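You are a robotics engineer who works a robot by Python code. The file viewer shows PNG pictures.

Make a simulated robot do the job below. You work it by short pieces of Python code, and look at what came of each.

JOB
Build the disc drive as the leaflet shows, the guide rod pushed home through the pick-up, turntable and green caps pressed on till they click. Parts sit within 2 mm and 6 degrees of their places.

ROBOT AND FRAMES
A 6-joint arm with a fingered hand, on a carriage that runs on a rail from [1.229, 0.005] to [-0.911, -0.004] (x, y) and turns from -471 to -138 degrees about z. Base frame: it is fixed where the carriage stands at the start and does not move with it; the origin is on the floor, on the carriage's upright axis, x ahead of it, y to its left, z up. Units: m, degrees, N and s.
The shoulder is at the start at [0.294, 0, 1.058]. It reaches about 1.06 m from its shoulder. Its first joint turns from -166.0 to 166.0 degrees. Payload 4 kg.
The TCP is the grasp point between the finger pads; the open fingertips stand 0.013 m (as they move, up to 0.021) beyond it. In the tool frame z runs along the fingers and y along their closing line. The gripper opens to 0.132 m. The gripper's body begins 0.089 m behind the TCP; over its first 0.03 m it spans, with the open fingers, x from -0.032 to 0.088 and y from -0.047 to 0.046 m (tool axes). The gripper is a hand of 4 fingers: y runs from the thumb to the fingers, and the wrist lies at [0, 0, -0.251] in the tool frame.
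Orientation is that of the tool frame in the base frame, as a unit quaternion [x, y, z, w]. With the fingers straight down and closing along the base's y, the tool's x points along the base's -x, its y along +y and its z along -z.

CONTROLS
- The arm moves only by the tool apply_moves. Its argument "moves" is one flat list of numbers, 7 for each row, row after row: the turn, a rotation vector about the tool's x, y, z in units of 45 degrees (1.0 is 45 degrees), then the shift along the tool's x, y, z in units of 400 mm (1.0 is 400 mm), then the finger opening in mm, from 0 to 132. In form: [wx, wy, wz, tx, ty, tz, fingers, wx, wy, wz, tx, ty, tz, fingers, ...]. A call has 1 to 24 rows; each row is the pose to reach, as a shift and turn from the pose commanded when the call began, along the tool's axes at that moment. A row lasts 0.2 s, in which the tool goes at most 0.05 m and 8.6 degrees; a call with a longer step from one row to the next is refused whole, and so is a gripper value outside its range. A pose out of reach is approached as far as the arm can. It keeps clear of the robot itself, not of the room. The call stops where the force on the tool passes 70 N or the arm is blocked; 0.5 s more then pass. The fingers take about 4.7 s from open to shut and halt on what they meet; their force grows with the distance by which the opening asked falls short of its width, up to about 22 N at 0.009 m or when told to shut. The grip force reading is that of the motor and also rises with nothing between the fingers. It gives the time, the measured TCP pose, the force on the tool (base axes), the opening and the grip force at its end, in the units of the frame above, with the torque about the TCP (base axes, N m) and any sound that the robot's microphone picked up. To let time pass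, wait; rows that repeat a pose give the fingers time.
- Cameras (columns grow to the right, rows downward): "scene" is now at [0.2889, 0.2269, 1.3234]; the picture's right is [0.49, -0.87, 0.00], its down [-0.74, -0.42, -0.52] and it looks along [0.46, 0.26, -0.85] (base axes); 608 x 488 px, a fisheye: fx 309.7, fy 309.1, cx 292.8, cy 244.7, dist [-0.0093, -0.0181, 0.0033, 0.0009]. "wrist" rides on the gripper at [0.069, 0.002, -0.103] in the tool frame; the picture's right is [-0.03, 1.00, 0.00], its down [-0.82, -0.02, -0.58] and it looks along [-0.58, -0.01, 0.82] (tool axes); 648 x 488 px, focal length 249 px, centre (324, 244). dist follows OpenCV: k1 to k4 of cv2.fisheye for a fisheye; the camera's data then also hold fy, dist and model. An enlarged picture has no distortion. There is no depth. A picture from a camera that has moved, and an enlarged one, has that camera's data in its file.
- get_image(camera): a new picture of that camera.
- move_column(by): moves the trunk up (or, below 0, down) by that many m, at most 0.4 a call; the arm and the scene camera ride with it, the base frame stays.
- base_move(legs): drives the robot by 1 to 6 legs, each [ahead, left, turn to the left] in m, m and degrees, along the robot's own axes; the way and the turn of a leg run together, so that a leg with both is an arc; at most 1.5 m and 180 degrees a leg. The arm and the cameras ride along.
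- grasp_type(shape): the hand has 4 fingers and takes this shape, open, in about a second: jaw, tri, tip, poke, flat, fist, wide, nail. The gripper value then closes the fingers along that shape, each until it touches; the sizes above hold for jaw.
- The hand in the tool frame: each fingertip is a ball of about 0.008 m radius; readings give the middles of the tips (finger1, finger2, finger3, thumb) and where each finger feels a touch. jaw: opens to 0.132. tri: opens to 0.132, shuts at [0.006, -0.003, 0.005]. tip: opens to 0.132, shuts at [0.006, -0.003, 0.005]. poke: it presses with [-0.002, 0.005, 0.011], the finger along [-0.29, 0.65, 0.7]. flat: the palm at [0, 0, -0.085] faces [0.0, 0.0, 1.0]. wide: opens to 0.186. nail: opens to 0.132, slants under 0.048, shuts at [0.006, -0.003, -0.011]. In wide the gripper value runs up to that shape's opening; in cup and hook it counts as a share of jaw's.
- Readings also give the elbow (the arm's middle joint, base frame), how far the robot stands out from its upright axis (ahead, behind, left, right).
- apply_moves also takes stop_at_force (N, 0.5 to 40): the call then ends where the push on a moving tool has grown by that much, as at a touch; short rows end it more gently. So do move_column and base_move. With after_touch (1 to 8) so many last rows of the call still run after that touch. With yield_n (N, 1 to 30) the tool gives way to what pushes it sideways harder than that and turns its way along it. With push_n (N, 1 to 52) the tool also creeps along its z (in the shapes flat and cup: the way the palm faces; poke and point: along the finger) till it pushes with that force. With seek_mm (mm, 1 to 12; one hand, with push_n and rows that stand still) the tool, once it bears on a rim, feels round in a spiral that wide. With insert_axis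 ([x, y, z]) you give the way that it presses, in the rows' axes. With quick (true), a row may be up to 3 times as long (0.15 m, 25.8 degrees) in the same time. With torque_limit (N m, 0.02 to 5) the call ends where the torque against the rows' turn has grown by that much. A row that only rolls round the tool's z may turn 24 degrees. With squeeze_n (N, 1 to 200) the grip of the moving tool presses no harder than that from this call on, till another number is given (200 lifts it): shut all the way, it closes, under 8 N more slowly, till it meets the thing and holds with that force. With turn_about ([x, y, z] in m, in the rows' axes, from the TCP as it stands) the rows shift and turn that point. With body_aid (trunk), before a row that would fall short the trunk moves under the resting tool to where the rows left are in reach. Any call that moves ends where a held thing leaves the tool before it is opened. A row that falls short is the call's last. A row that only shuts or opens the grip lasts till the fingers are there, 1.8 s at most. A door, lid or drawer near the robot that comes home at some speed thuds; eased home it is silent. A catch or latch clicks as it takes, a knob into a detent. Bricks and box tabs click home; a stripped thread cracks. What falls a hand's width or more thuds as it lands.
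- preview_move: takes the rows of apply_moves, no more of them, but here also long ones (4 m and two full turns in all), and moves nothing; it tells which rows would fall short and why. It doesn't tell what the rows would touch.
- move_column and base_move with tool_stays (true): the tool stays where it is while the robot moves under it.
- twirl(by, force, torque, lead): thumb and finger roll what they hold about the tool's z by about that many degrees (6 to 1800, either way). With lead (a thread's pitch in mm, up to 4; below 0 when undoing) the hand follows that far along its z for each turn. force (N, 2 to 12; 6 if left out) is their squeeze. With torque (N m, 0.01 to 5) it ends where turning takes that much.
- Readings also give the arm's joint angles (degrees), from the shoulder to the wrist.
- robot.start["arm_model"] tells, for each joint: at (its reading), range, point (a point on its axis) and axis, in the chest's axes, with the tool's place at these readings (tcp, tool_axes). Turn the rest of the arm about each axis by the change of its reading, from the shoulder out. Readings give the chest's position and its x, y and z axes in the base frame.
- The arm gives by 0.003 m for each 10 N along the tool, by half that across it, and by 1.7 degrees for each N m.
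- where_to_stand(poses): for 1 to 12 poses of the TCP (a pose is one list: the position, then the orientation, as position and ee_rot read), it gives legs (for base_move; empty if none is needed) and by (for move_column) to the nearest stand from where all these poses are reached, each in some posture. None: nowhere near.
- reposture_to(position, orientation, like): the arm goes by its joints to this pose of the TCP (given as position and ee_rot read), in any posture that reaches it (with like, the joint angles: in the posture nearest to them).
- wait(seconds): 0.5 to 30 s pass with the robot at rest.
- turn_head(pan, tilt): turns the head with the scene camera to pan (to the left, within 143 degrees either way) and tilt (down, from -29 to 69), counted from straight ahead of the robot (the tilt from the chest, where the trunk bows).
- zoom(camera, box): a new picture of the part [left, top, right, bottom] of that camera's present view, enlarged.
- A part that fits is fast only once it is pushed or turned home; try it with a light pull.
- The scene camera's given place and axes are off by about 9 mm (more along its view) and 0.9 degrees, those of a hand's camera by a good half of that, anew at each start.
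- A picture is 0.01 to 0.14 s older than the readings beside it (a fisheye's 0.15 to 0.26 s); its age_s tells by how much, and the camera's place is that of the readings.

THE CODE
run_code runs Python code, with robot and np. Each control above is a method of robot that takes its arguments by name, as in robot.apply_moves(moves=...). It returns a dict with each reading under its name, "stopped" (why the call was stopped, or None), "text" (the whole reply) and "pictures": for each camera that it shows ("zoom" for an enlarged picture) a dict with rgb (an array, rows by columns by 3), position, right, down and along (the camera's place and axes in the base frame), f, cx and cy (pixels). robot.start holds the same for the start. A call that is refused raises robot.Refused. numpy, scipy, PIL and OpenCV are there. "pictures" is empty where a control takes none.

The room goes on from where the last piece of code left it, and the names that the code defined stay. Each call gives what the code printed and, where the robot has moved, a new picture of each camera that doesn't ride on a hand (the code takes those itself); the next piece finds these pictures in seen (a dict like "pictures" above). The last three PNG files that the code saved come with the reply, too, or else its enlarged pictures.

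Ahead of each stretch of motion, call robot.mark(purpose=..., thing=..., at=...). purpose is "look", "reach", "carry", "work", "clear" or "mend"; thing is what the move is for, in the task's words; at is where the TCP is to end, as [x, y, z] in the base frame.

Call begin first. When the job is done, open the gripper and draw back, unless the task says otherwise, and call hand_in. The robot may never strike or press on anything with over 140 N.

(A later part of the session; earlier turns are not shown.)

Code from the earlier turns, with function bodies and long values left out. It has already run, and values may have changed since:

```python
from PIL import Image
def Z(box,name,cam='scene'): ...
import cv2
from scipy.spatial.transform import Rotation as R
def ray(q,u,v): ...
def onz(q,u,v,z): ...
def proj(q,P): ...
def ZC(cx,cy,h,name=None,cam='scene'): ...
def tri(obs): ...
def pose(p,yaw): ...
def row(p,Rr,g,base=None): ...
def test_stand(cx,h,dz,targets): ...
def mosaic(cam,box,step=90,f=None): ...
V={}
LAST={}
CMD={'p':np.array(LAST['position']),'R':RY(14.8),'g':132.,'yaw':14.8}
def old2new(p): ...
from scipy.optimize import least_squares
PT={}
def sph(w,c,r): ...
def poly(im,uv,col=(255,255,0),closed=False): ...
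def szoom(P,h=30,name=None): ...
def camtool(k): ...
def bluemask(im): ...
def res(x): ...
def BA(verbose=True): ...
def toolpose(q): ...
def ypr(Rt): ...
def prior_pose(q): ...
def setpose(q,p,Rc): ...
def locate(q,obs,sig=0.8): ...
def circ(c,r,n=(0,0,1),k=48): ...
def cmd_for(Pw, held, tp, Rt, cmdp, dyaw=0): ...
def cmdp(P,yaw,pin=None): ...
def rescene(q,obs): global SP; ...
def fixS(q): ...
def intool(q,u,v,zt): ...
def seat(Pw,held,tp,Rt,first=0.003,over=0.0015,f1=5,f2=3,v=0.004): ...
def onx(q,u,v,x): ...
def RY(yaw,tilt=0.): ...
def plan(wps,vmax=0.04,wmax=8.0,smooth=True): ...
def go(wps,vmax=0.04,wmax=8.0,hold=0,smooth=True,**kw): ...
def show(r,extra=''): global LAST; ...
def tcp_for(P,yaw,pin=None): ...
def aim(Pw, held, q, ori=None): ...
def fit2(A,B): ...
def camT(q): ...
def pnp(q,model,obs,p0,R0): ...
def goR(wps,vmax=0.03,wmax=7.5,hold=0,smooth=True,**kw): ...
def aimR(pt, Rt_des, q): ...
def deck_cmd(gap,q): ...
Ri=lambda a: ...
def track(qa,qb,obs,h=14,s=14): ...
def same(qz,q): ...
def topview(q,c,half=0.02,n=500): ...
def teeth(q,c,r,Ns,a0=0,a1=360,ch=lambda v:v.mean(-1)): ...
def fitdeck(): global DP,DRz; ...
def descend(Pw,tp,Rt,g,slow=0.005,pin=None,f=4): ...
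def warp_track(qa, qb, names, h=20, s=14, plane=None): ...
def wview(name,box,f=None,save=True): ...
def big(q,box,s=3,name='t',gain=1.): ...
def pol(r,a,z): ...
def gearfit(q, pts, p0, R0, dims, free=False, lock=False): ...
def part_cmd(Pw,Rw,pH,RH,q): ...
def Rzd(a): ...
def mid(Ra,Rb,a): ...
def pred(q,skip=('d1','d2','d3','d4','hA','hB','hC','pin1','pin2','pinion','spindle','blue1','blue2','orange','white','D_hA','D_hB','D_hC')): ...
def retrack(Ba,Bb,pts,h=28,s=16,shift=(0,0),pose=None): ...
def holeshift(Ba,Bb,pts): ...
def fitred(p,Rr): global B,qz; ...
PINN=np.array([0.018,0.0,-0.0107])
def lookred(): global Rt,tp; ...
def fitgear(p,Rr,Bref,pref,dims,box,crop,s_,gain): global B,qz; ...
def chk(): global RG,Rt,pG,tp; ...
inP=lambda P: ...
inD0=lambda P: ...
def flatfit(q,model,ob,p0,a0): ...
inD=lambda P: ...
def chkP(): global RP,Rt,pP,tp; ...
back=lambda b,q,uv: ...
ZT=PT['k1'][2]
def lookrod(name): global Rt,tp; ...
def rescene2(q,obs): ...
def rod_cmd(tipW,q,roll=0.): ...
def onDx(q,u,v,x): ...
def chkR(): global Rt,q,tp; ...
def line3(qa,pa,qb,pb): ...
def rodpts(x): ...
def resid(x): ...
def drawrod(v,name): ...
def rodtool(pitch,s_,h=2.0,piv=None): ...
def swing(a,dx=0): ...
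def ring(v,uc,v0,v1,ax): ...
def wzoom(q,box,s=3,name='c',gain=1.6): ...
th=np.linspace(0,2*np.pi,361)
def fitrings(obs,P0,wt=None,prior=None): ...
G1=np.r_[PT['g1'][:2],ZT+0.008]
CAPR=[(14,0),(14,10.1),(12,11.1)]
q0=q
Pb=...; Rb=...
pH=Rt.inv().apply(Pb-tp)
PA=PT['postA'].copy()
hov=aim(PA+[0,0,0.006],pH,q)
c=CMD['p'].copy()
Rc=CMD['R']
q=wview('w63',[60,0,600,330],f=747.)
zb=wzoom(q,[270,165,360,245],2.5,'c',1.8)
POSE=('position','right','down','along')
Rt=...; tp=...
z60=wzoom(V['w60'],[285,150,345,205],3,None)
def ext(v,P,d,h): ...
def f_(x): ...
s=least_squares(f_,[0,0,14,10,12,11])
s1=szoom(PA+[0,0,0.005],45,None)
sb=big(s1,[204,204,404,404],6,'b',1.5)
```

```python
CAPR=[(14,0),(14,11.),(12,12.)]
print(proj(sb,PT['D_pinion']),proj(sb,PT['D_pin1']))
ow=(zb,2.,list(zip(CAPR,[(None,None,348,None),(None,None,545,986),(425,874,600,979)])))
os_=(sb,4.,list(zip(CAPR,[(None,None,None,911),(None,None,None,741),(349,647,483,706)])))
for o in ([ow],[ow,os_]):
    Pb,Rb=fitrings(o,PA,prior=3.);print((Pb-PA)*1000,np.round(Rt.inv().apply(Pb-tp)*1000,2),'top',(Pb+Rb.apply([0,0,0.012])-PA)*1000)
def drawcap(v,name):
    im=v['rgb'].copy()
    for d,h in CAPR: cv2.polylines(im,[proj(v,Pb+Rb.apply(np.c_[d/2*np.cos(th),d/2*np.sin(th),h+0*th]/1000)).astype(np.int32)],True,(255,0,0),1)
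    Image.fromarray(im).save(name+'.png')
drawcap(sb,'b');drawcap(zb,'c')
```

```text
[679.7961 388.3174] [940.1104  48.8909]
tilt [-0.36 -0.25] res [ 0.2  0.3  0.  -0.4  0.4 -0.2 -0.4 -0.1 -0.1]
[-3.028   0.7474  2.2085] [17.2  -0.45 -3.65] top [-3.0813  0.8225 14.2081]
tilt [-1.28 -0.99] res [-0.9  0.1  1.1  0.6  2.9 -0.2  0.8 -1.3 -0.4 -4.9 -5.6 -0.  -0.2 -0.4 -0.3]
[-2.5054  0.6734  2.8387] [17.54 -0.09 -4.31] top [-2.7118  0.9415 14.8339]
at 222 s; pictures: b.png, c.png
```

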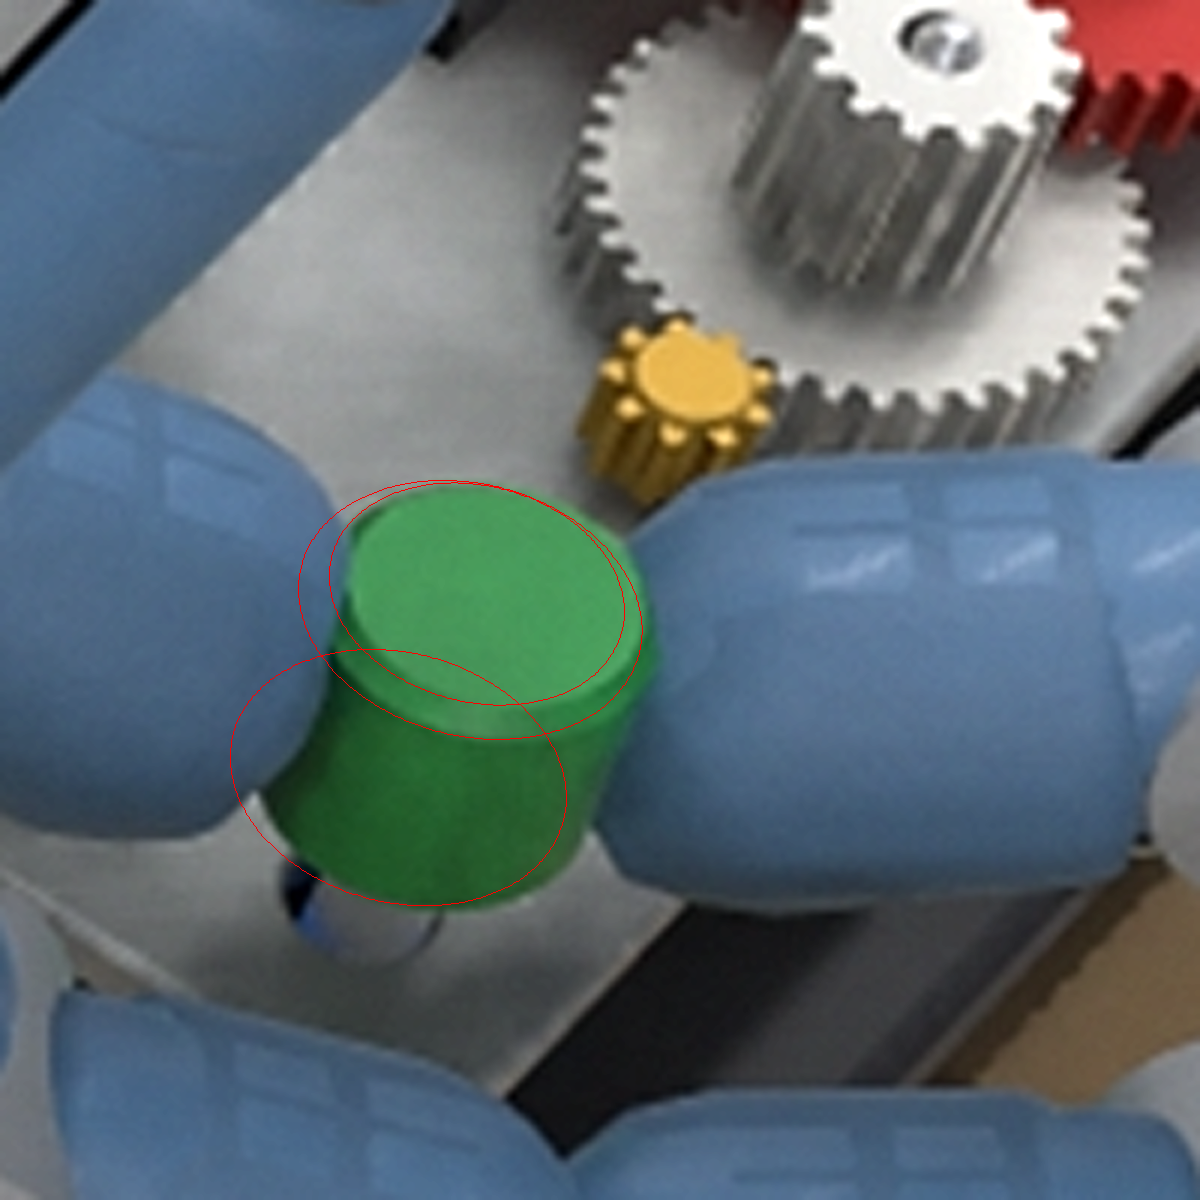

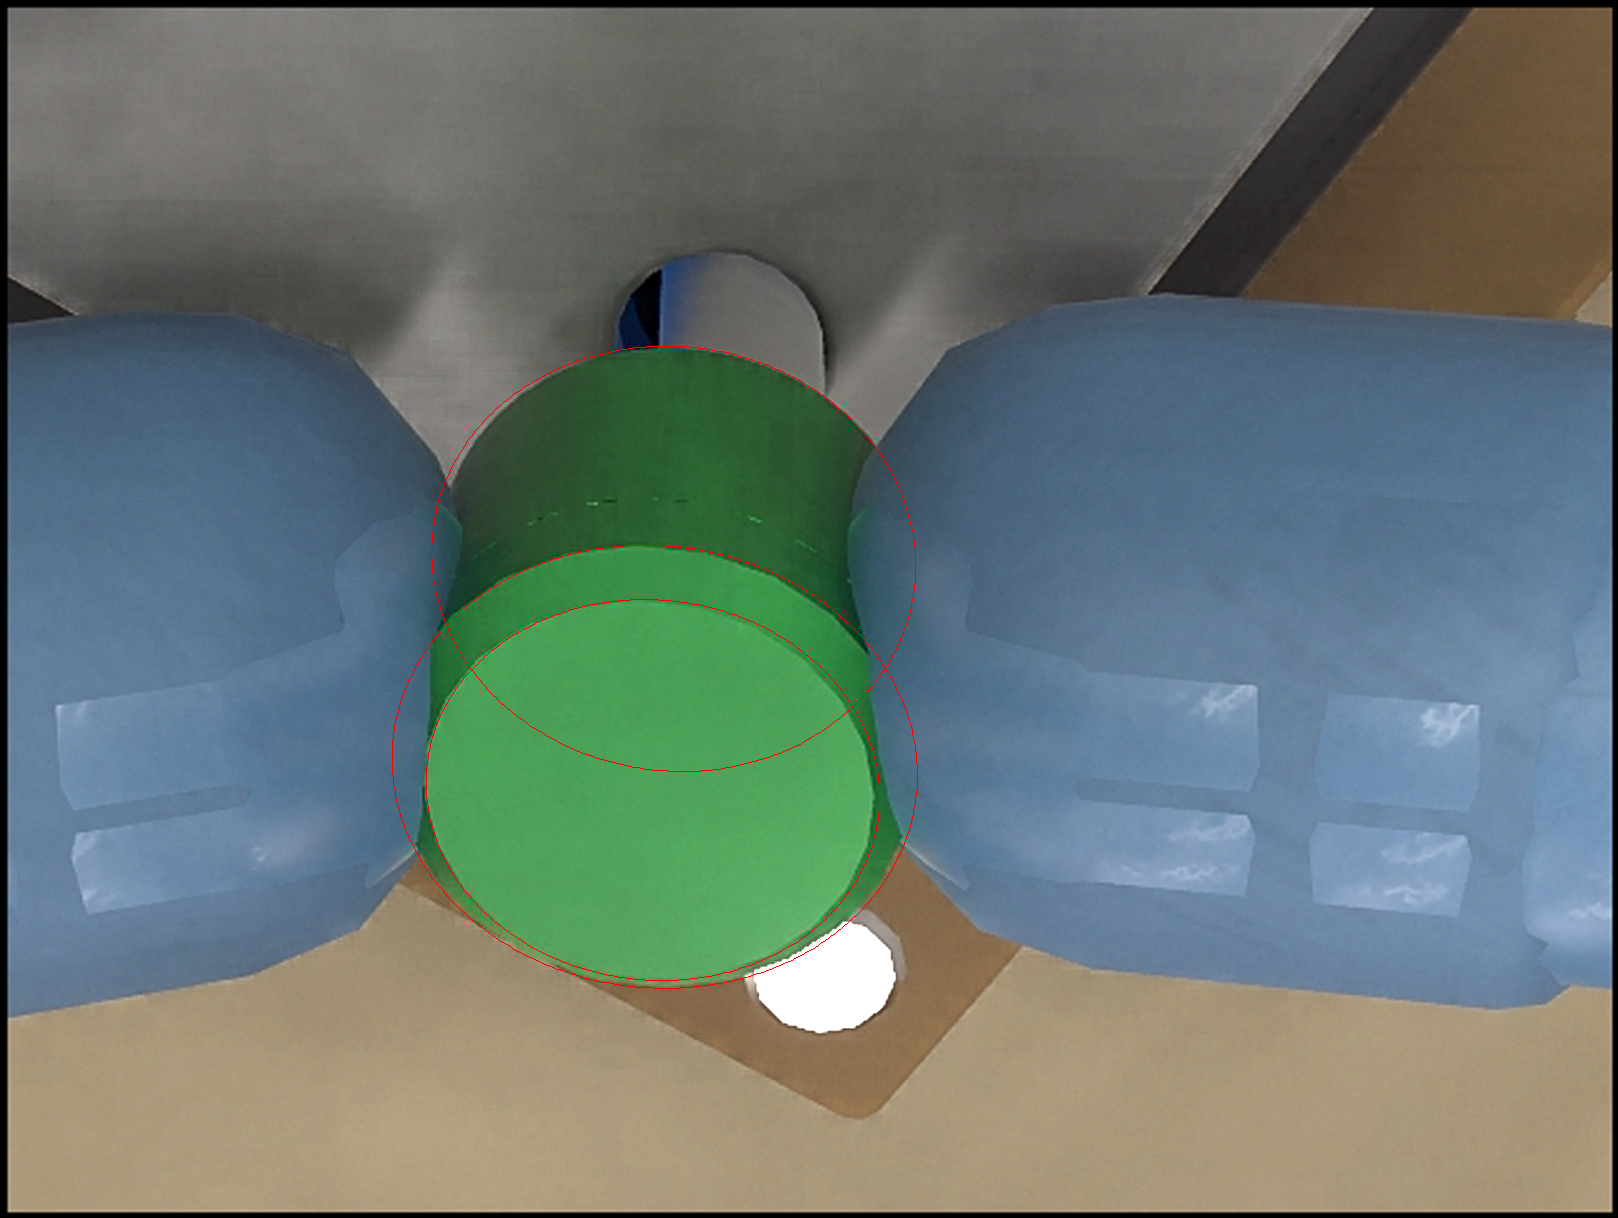

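```python
pH=np.array([0.01725,-0.0004,-0.0037])
d=PA+[0,0,0.0014]-(tp+Rt.apply(pH));print(d*1000)
goR([(CMD['p']+d*[0.85,0.5,1],CMD['R'],0)],vmax=0.0015,hold=2,stop_at_force=3)
LA=['k1','postB','s1','s2','D_pin1','D_pinion','k9']
def relocate(name,L,save=False):
    global q,q0,tp,Rt
    q0=q;q=wview(name,[60,0,600,330],f=747.,save=save);tp,Rt=locate(q,warp_track(q0,q,L,s=22))
relocate('w64',LA);print('cap-post',(tp+Rt.apply(pH)-PA)*1000)
zb=wzoom(q,[270,165,360,245],1.5,'c',1.8)
```

```text
[ 2.9552 -0.7394 -0.8505]
t 223.4 p [0.4719 0.3765 0.8517] cmd [0.4747 0.3784 0.8533] F [1.1, 0.4, -0.5] T [0.02, -0.01, -0.04] open 0.0054 gf 5.1 
    | mean force: [-0.37, 0.42, 0.11] | touch: [[0.0178, 0.0062, -0.0123], -, -, [0.017, -0.0084, -0.0122]]
e [-0.05  0.23 -0.47] [-0.01 -0.04  0.1 ] {'k1': [3.5, 2.1], 'postB': [0.2, -0.1], 's1': [0.1, -0.3], 's2': [-0.7, -0.9], 'D_pin1': [-0.3, 0.4], 'D_pinion': [-0.1, -0.1], 'k9': [-0.1, -0.2]}
tool [472.03 377.46 851.48] [-144.7     3.15   -2.24] minus cmd [-2.63 -0.91 -1.86] minus reading [ 0.13  0.96 -0.22]
cap-post [ 0.0872 -0.464   1.6112]
at 223 s; pictures: scene, c.png
```

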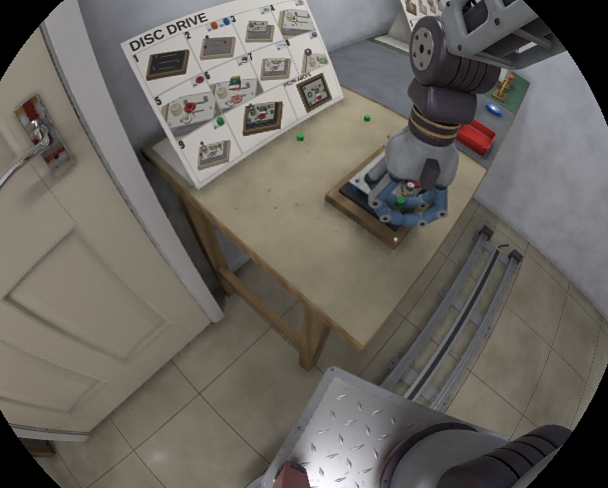

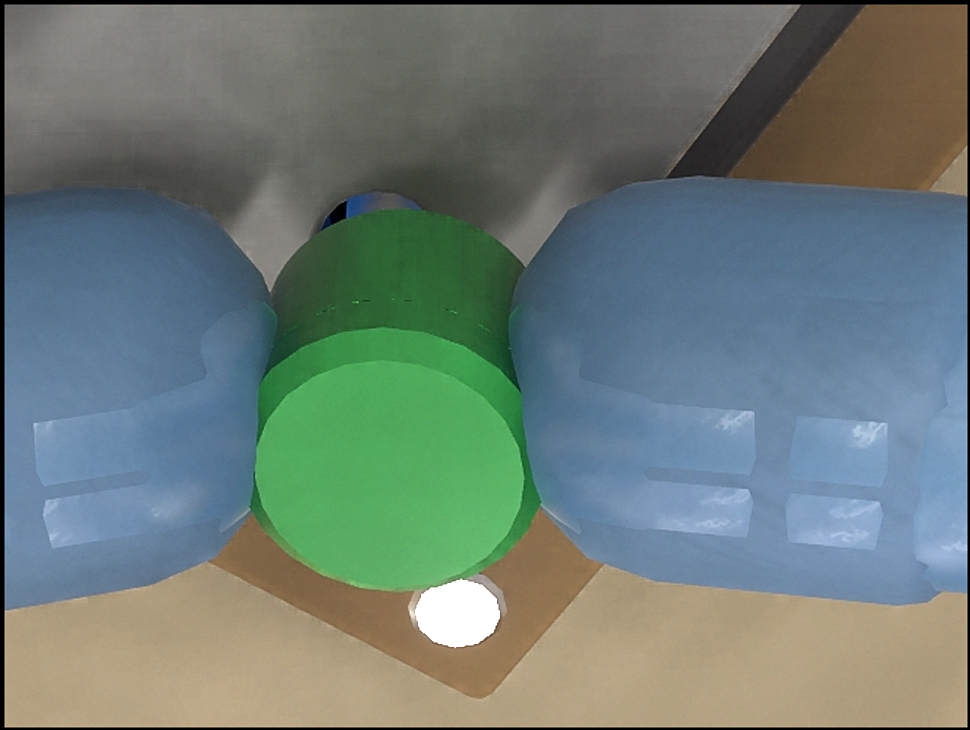

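```python
robot.mark(purpose='work',thing='green cap',at=[float(x) for x in tp+[0,0.0004,-0.0093]])
goR([(CMD['p']+[0,0.0001,-0.0112],CMD['R'],0)],vmax=0.0013,hold=2,stop_at_force=7,squeeze_n=8)
relocate('w65',LA);print('cap-post',(tp+Rt.apply(pH)-PA)*1000)
zb=wzoom(q,[270,165,360,245],2.5,'c',1.8)
s1=szoom(PA+[0,0,0.005],45,None);sb=big(s1,[204,234,404,434],5,'b',1.5)
```

```text
t 226.0 p [0.4726 0.3769 0.8428] cmd [0.4747 0.3784 0.8444] F [-1.1, 1.7, 0.9] T [0.02, -0.03, 0.02] open 0.0043 gf 8.1 STOP stopped in row 10: the force on the tool changed by as much as was asked; the commanded pose now lies on the row's line, as far along as the tool got
    | touch: [[0.0181, 0.0059, -0.0118], -, -, [0.0176, -0.0081, -0.0109]] | stopped in row 10: the force on the tool changed by as much as was asked; the commanded pose now lies on the row's line, as far along as the tool got
e [-0.13 -0.55 -0.36] [ 0.14 -0.03  0.14] {'postB': [0.0, 0.3], 's1': [0.2, 0.9], 's2': [0.1, -0.6], 'D_pin1': [-0.1, 0.1], 'D_pinion': [0.3, 0.3], 'k9': [-0.5, -1.2]}
tool [472.55 377.62 843.15] [-144.63    3.05   -2.06] minus cmd [-2.12 -0.83 -1.27] minus reading [-0.05  0.72  0.35]
cap-post [ 0.5848 -0.2942 -6.6657]
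at 226 s; pictures: scene, c.png, b.png
```

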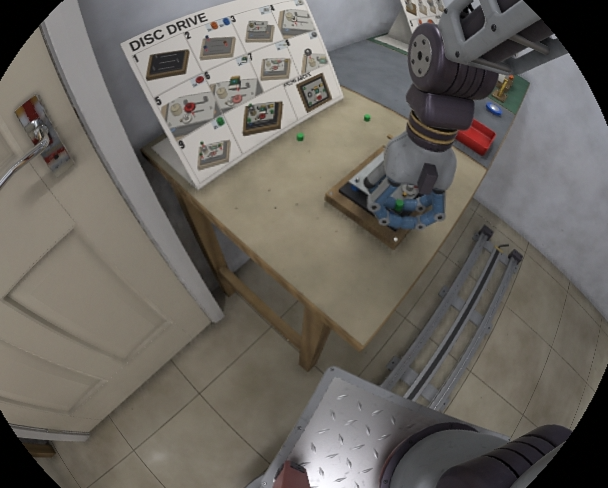

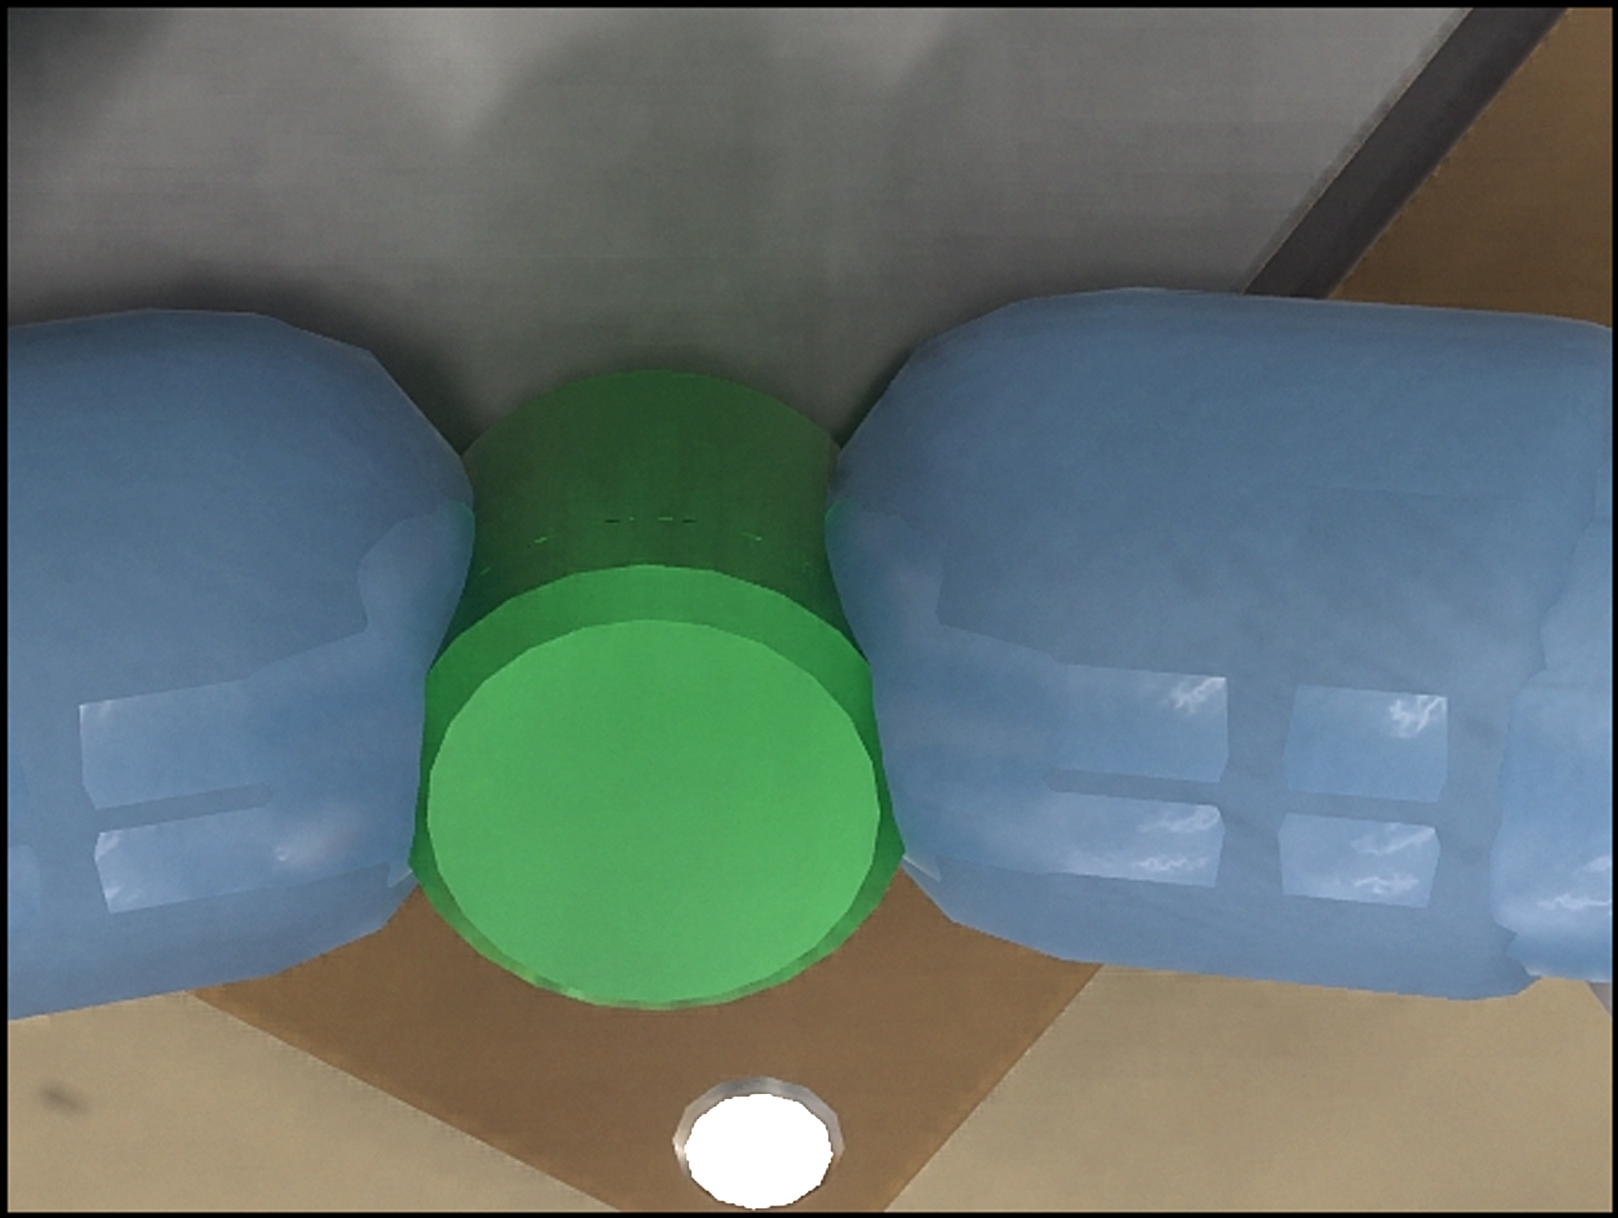

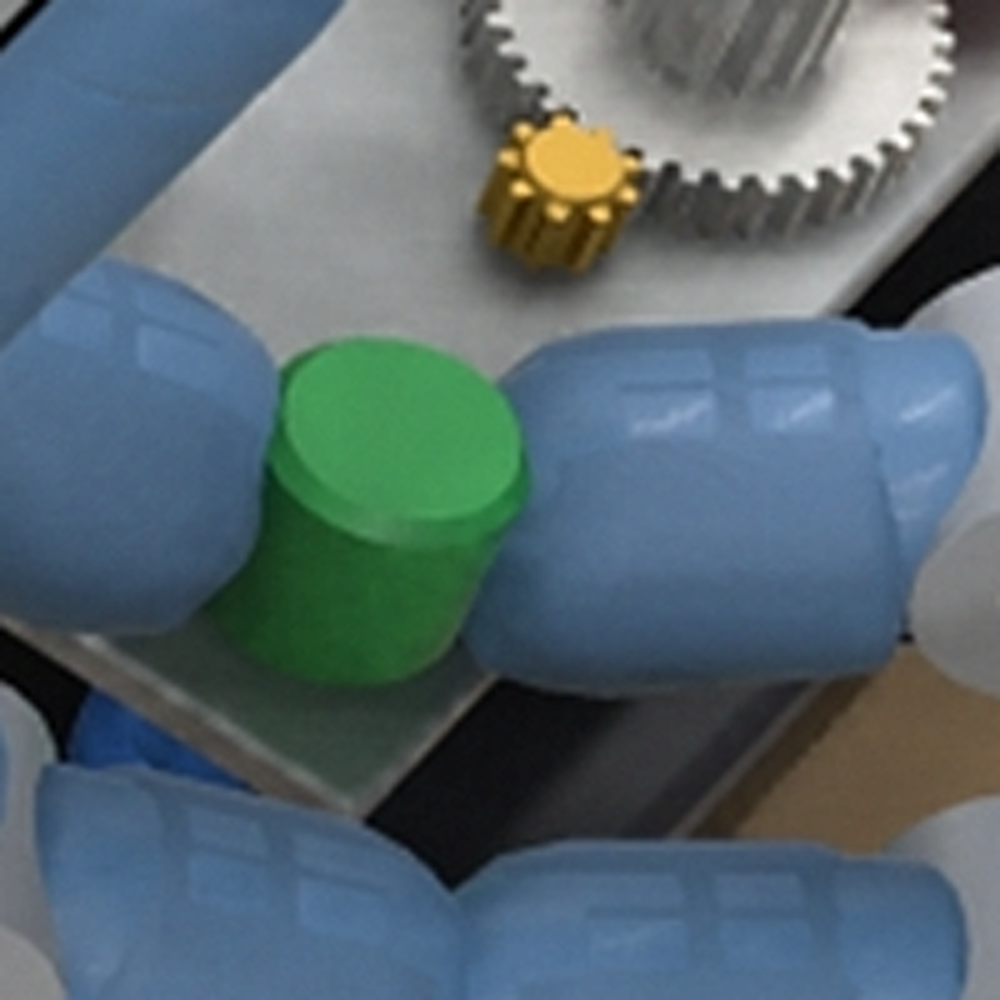

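```python
c=CMD['p']+[-0.0002,0.0001,0]
robot.mark(purpose='work',thing='green cap',at=[float(x) for x in tp+[-0.0005,0.0003,0.011]])
goR([(c+[0,0,0.0005],CMD['R'],17)],hold=2)
goR([(c+[0,0,0.0155],CMD['R'],17)],vmax=0.006,hold=1)
relocate('w66',LA);print('nail-post',(tp+Rt.apply([0.018,0,-0.003])-PA)*1000)
zb=wzoom(q,[270,150,360,230],2.5,'c',1.8)
```

```text
t 228.2 p [0.4725 0.377  0.8431] cmd [0.4745 0.3785 0.8449] F [0.0, 0.0, 0.2] T [-0.01, -0.01, -0.03] open 0.0182 gf 0.1 
    | mean force: [-0.03, 0.21, -0.13]
t 229.2 p [0.4728 0.3773 0.8593] cmd [0.4745 0.3785 0.8599] F [-0.9, -0.1, -0.1] T [0.05, -0.03, -0.01] open 0.0176 gf 0.1 
e [-0.49 -0.45  0.22] [-0.07 -0.04  0.09] {'postB': [0.7, 0.2], 's1': [-0.1, -1.3], 's2': [-1.0, 0.4], 'D_pin1': [-0.7, -0.6], 'k9': [1.6, 1.3]}
tool [472.83 377.99 859.1 ] [-144.77    3.1    -2.27] minus cmd [-1.63 -0.56 -0.82] minus reading [ 0.03  0.69 -0.2 ]
nail-post [1.7025 0.1298 8.4886]
at 229 s; pictures: scene, c.png
```

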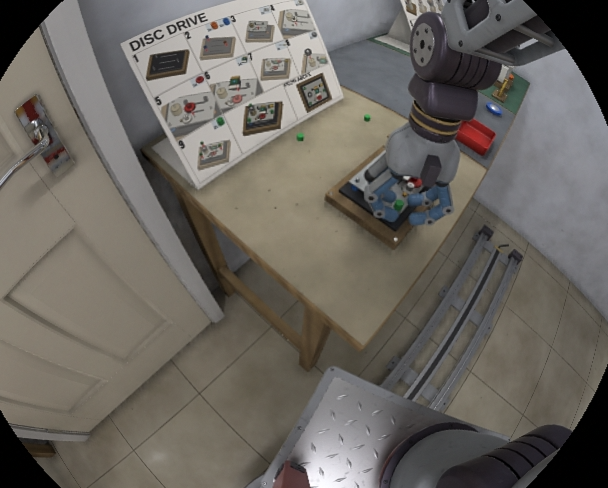

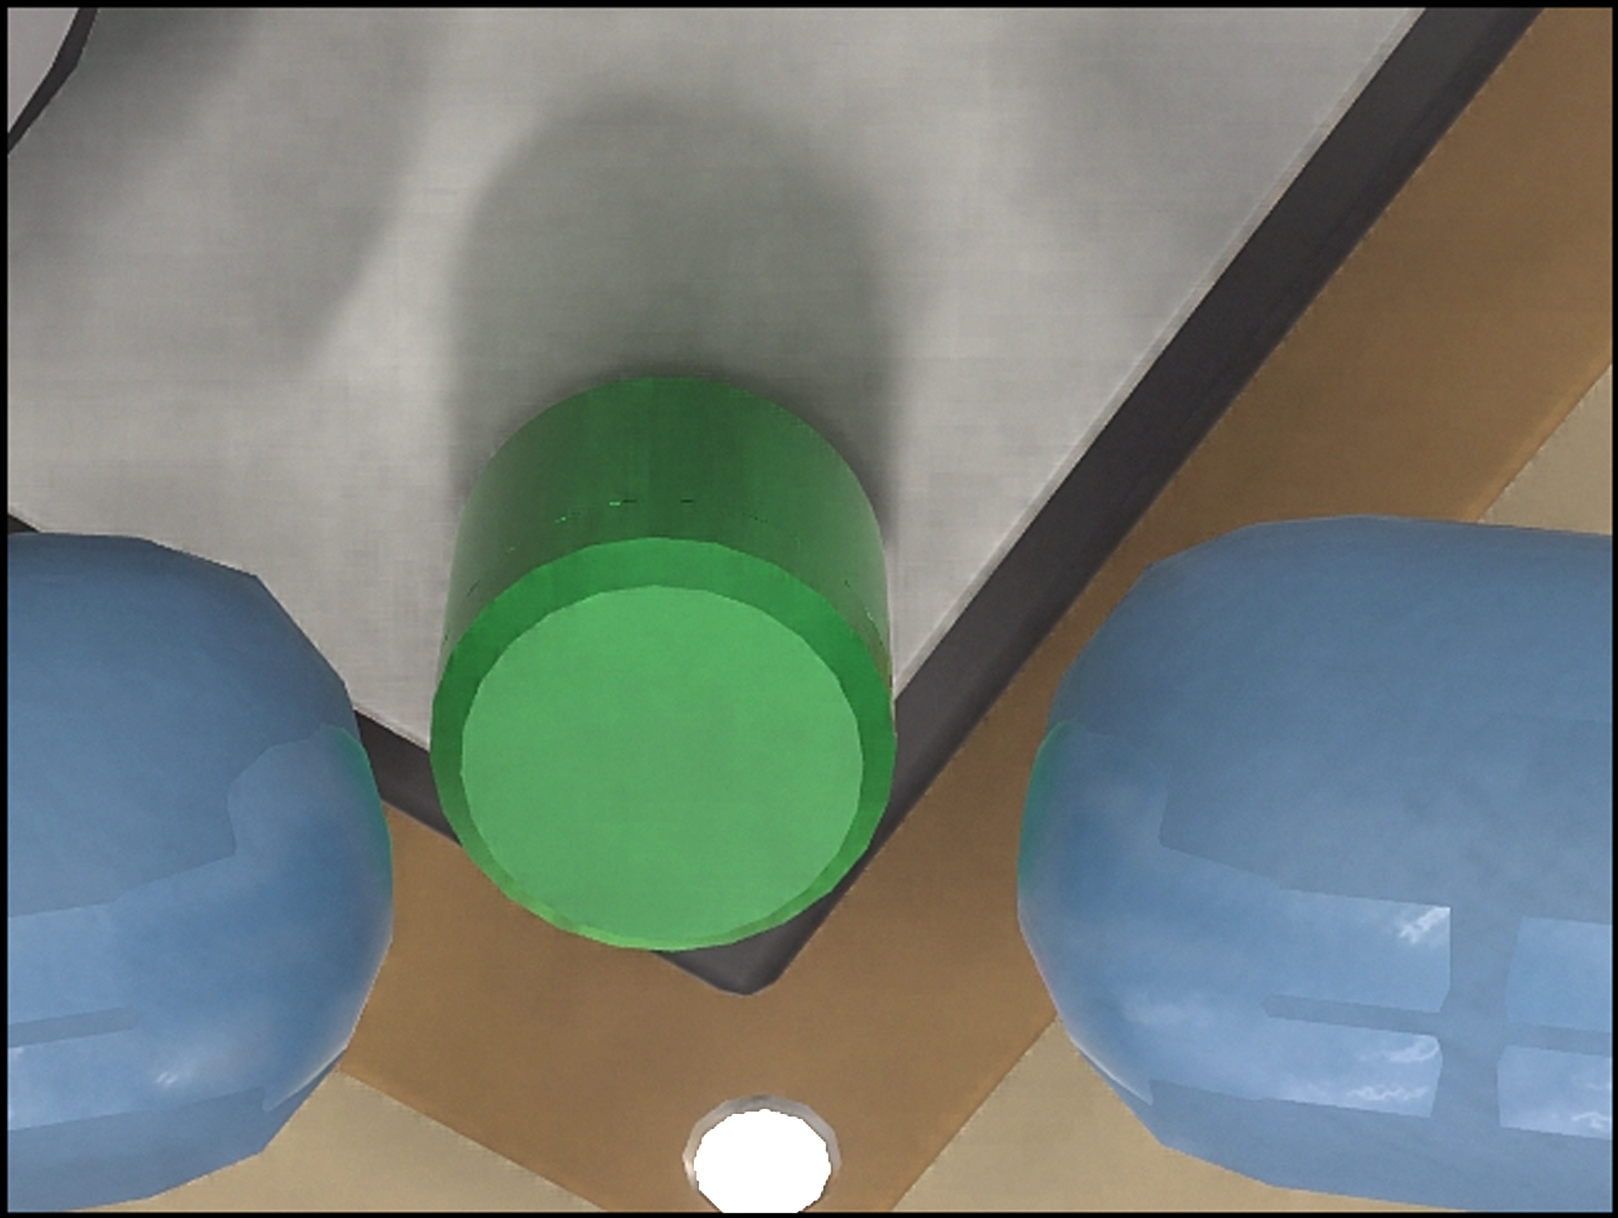

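```python
Pb,Rb=fitrings([(zb,2.,list(zip(CAPR,[(None,None,376,None),(429,897,537,951),(461,864,586,937)])))],PA,prior=3.);print((Pb-PA)*1000)
c=CMD['p']+[-0.001,0,-0.0005]
goR([(c,CMD['R'],0)],hold=3)
goR([(c+[0,0,-0.009],CMD['R'],0)],vmax=0.0012,hold=1,stop_at_force=10)
relocate('w67',LA);print('nail-post',(tp+Rt.apply([0.018,0,-0.003])-PA)*1000)
s1=szoom(PA+[0,0,0.005],45,None);sb=big(s1,[204,234,404,434],5,'b',1.5)
```

```text
tilt [ 0.28 -0.14] res [-0.2  0.3 -0.4  0.2 -0.8  0.1 -0.1 -0.5  1.3  0.1 -0. ]
[ 0.2056 -0.2542 -5.5796]
t 230.5 p [0.4728 0.3771 0.8578] cmd [0.4735 0.3785 0.8594] F [-0.3, -0.2, -1.0] T [0.01, 0.01, 0.01] open 0.0003 gf 8.0 
    | mean force: [-0.03, 0.17, 0.0]
t 232.6 p [0.4717 0.3772 0.8545] cmd [0.4735 0.3785 0.8561] F [0.5, -1.3, 2.1] T [0.05, -0.07, 0.0] open 0.0003 gf 7.9 STOP stopped in row 8: the force on the tool changed by as much as was asked; the commanded pose now lies on the row's line, as far along as the tool got
    | heard: snap | stopped in row 8: the force on the tool changed by as much as was asked; the commanded pose now lies on the row's line, as far along as the tool got
e [-0.51  1.34  0.22] [ 0.01 -0.03  0.04] {'postB': [-0.5, 0.0], 's1': [0.6, -0.3], 's2': [0.4, -0.2], 'D_pin1': [0.1, -0.1], 'D_pinion': [0.0, 0.3], 'k9': [-0.4, 0.1]}
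tool [471.84 378.03 855.08] [-144.86    2.8    -1.95] minus cmd [-1.62 -0.52 -1.04] minus reading [0.14 0.83 0.58]
nail-post [0.7132 0.1354 4.6029]
at 233 s; pictures: scene, b.png
```

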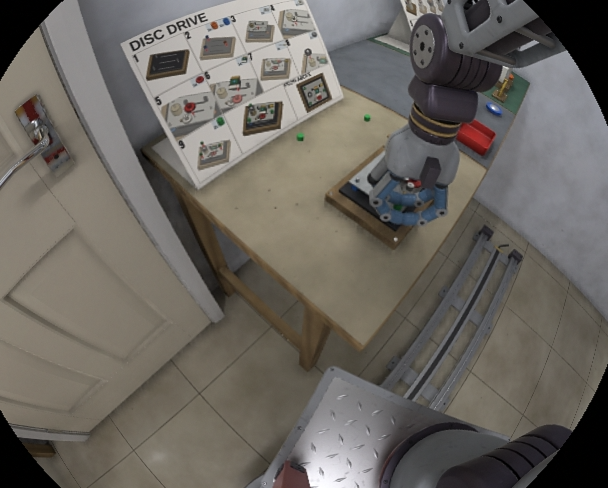

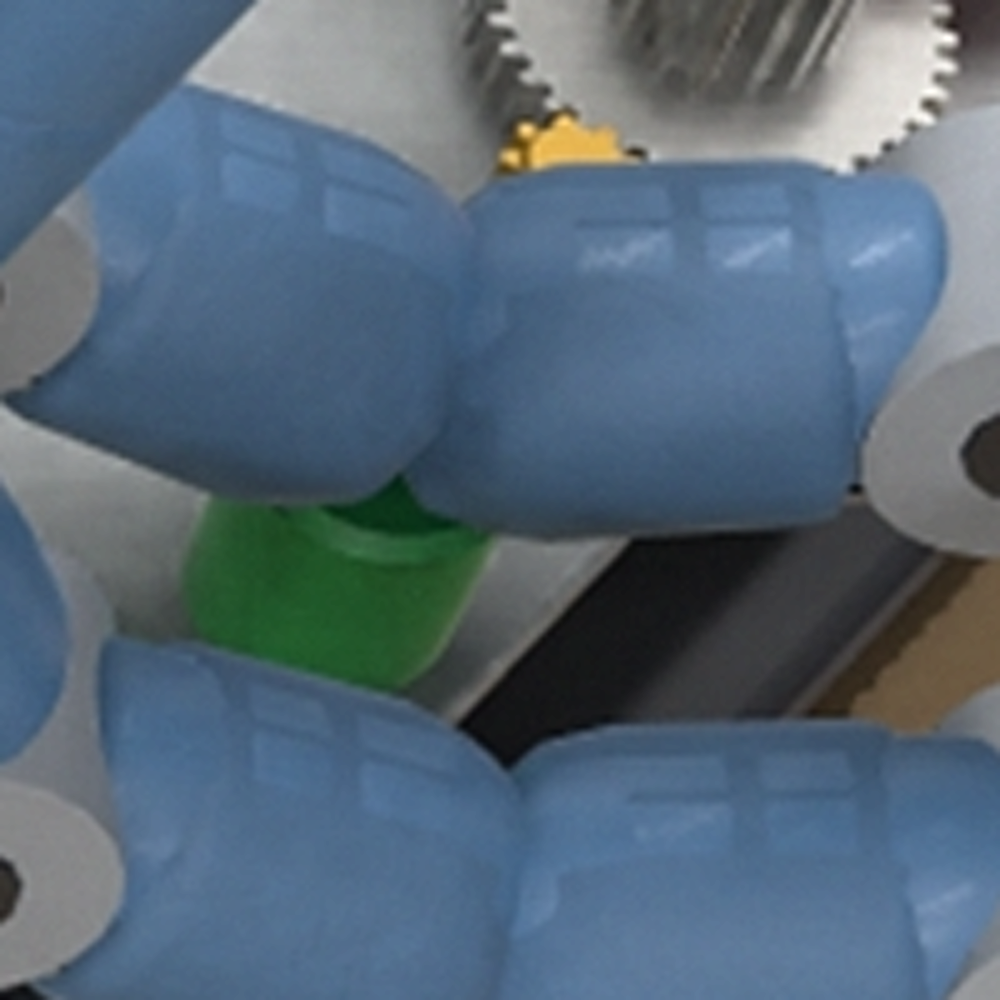

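```python
v=V['w63']
for z in (8,9,10): print(z,[round(np.linalg.norm((onz(v,*uv,DP[2]+z/1000)-PT['D_pin2'])[:2])*1000,1) for uv in [(1240,8),(1178,163),(1052,228),(945,166)]])
def cyl(c,r,z0,z1): return np.array([[c[0]+rr*np.cos(t),c[1]+rr*np.sin(t),z] for t in th[::6] for rr in (r,r-3,r-6) for z in np.linspace(z0,z1,3)])
def box(a,b): return np.stack(np.meshgrid(*[np.linspace(u,v,int(abs(v-u))+2) for u,v in zip(a,b)]),-1).reshape(-1,3)
OB={'handle':np.array([[x,18+6.5*np.cos(t),10+6.5*np.sin(t)] for x in np.linspace(91,116,26) for t in th[::10]]),'rack':box((70,-26,10),(81.7,-12,15)),'body':box((70,-12,0),(80.7,12,16)),'red':cyl((66,-30.4),16.6,5,9),'pin':cyl((66,-30.4),7.5,9,18),'turn':cyl((16,0),15,17,30),'eye':box((36,12,0),(43.3,24,16)),'tube':box((52,12,4),(80,24,16))}
def clear(post,yaw,tilt,zb_,half,roll=0):
    Rr=RY(yaw,tilt)*R.from_euler('x',roll,degrees=True);o=np.r_[post[:2],zb_]-Rr.apply([17.5,0,-3.7]);out={}
    for n,P in OB.items():
        L=Rr.inv().apply(P-o);m=1e9
        for x0 in (18,-18):
          for sg in (1,-1):
            ch=np.array([[sg*half,-11],[sg*(half+21),-17],[sg*(half+39),-45]])
            for a,b in zip(ch[:-1],ch[1:]):
                t=np.clip((L[:,1:]-a)@(b-a)/((b-a)@(b-a)),0,1);d=np.linalg.norm(L[:,1:]-a-t[:,None]*(b-a),axis=1)-8.7;e=np.abs(L[:,0]-x0)-9.3
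                m=min(m,(np.hypot(np.maximum(d,0),np.maximum(e,0))+np.minimum(np.maximum(d,e),0)).min())
        out[n]=round(m,1)
    return {k:v for k,v in out.items() if v<12}
for yaw in (-35,-38,-41,-44,-47,-50,-55): print(yaw,clear(inD(PT['postC']),yaw,3,3.0,16.5))
for yaw in (80,90,100): print(yaw,clear(inD(PT['postB']),yaw,3,3.0,16.5))
v=V['w57'];print('leaflet foot',onz(v,1462,948,ZT),onz(v,1615,765,ZT))
g2v=szoom(PT['g2'],45,'a')
```

```text
8 [np.float64(15.5), np.float64(16.5), np.float64(15.5), np.float64(14.8)]
9 [np.float64(15.1), np.float64(16.2), np.float64(15.3), np.float64(14.9)]
10 [np.float64(14.6), np.float64(15.8), np.float64(15.2), np.float64(15.0)]
-35 {'handle': np.float64(0.1), 'rack': np.float64(6.4), 'red': np.float64(0.4), 'pin': np.float64(9.1)}
-38 {'handle': np.float64(1.2), 'rack': np.float64(4.9), 'red': np.float64(-1.4), 'pin': np.float64(6.9)}
-41 {'handle': np.float64(2.3), 'rack': np.float64(3.3), 'red': np.float64(-2.2), 'pin': np.float64(4.6)}
-44 {'handle': np.float64(3.4), 'rack': np.float64(1.8), 'red': np.float64(-2.8), 'pin': np.float64(2.3)}
-47 {'handle': np.float64(4.4), 'rack': np.float64(0.1), 'body': np.float64(11.0), 'red': np.float64(-3.1), 'pin': np.float64(-0.0)}
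-50 {'handle': np.float64(5.4), 'rack': np.float64(-1.5), 'body': np.float64(9.8), 'red': np.float64(-3.3), 'pin': np.float64(-2.4)}
-55 {'handle': np.float64(7.0), 'rack': np.float64(-4.3), 'body': np.float64(7.7), 'red': np.float64(-3.4), 'pin': np.float64(-5.0)}
80 {'turn': np.float64(9.5), 'eye': np.float64(-3.6), 'tube': np.float64(4.4)}
90 {'eye': np.float64(3.8), 'tube': np.float64(4.7)}
100 {'eye': np.float64(9.7)}
leaflet foot [0.6635 0.6762 0.8022] [0.5778 0.679  0.8022]
at 233 s; pictures: a.png
```

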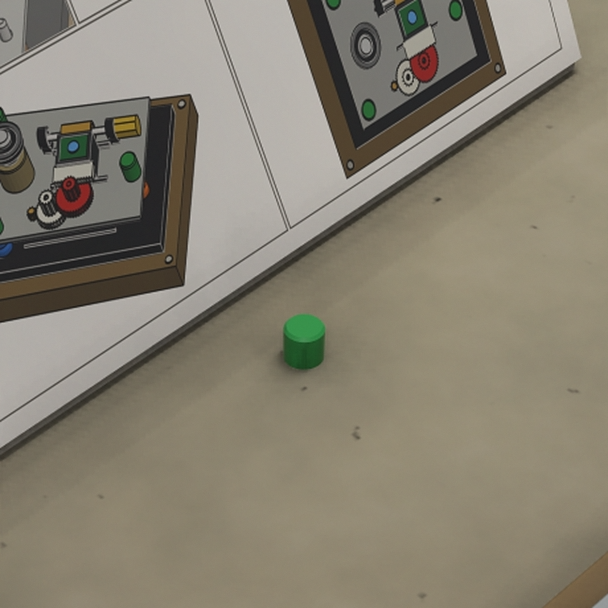

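```python
OB['red']=cyl((66,-30.4),15.6,5,9);print(clear(inD(PT['postC']),-40,2.5,4.3,16.5))
O3=(-40,2.5);G3=np.r_[PT['g3'][:2],ZT+0.0088];OFF=np.array([-0.002,-0.0015,-0.0012])
hov=cmdp(G3+[0,0,0.022],O3,PINN);c=CMD['p'].copy()
robot.mark(purpose='clear',thing='green cap',at=[float(x) for x in c+OFF+[0,0,0.028]])
goR([(c+[0,0,0.028],CMD['R'],0)],vmax=0.012)
robot.mark(purpose='reach',thing='green cap',at=[float(x) for x in tcp_for(G3,O3,PINN)])
goR([([0.52,0.415,0.896],RY(-122,4),14),([0.66,0.53,0.882],RY(-58,3),24),(hov,RY(*O3),24)],vmax=0.026,wmax=8,hold=2)
q=wview('w68',[60,0,600,330],f=747.);pred(q)
s1=szoom(DP+[0.04,0,0.01],45,'b')
```

```text
{'handle': np.float64(2.1), 'rack': np.float64(4.0), 'red': np.float64(-0.9), 'pin': np.float64(5.6)}
t 233.6 p [0.4701 0.3772 0.8814] cmd [0.4735 0.3785 0.8841] F [-0.1, 0.0, -0.5] T [0.01, 0.01, -0.01] open 0.0003 gf 2.9 
t 237.2 p [0.7125 0.5725 0.8214] cmd [0.7136 0.5732 0.8243] F [-0.6, 0.1, -0.8] T [0.01, 0.05, 0.01] open 0.0228 gf 0.1 
    | mean force: [0.27, 0.09, -0.11]
{'g3': (758, 567), 'k4': (635, 929), 'rodtip': (335, 707), 'hf1': (598, 895), 'hf2': (590, 902), 'hr1': (660, 932), 'hr2': (648, 940), 'k17': (485, 676), 'k18': (638, 827)}
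at 237 s; pictures: scene, w68.png, b.png
```

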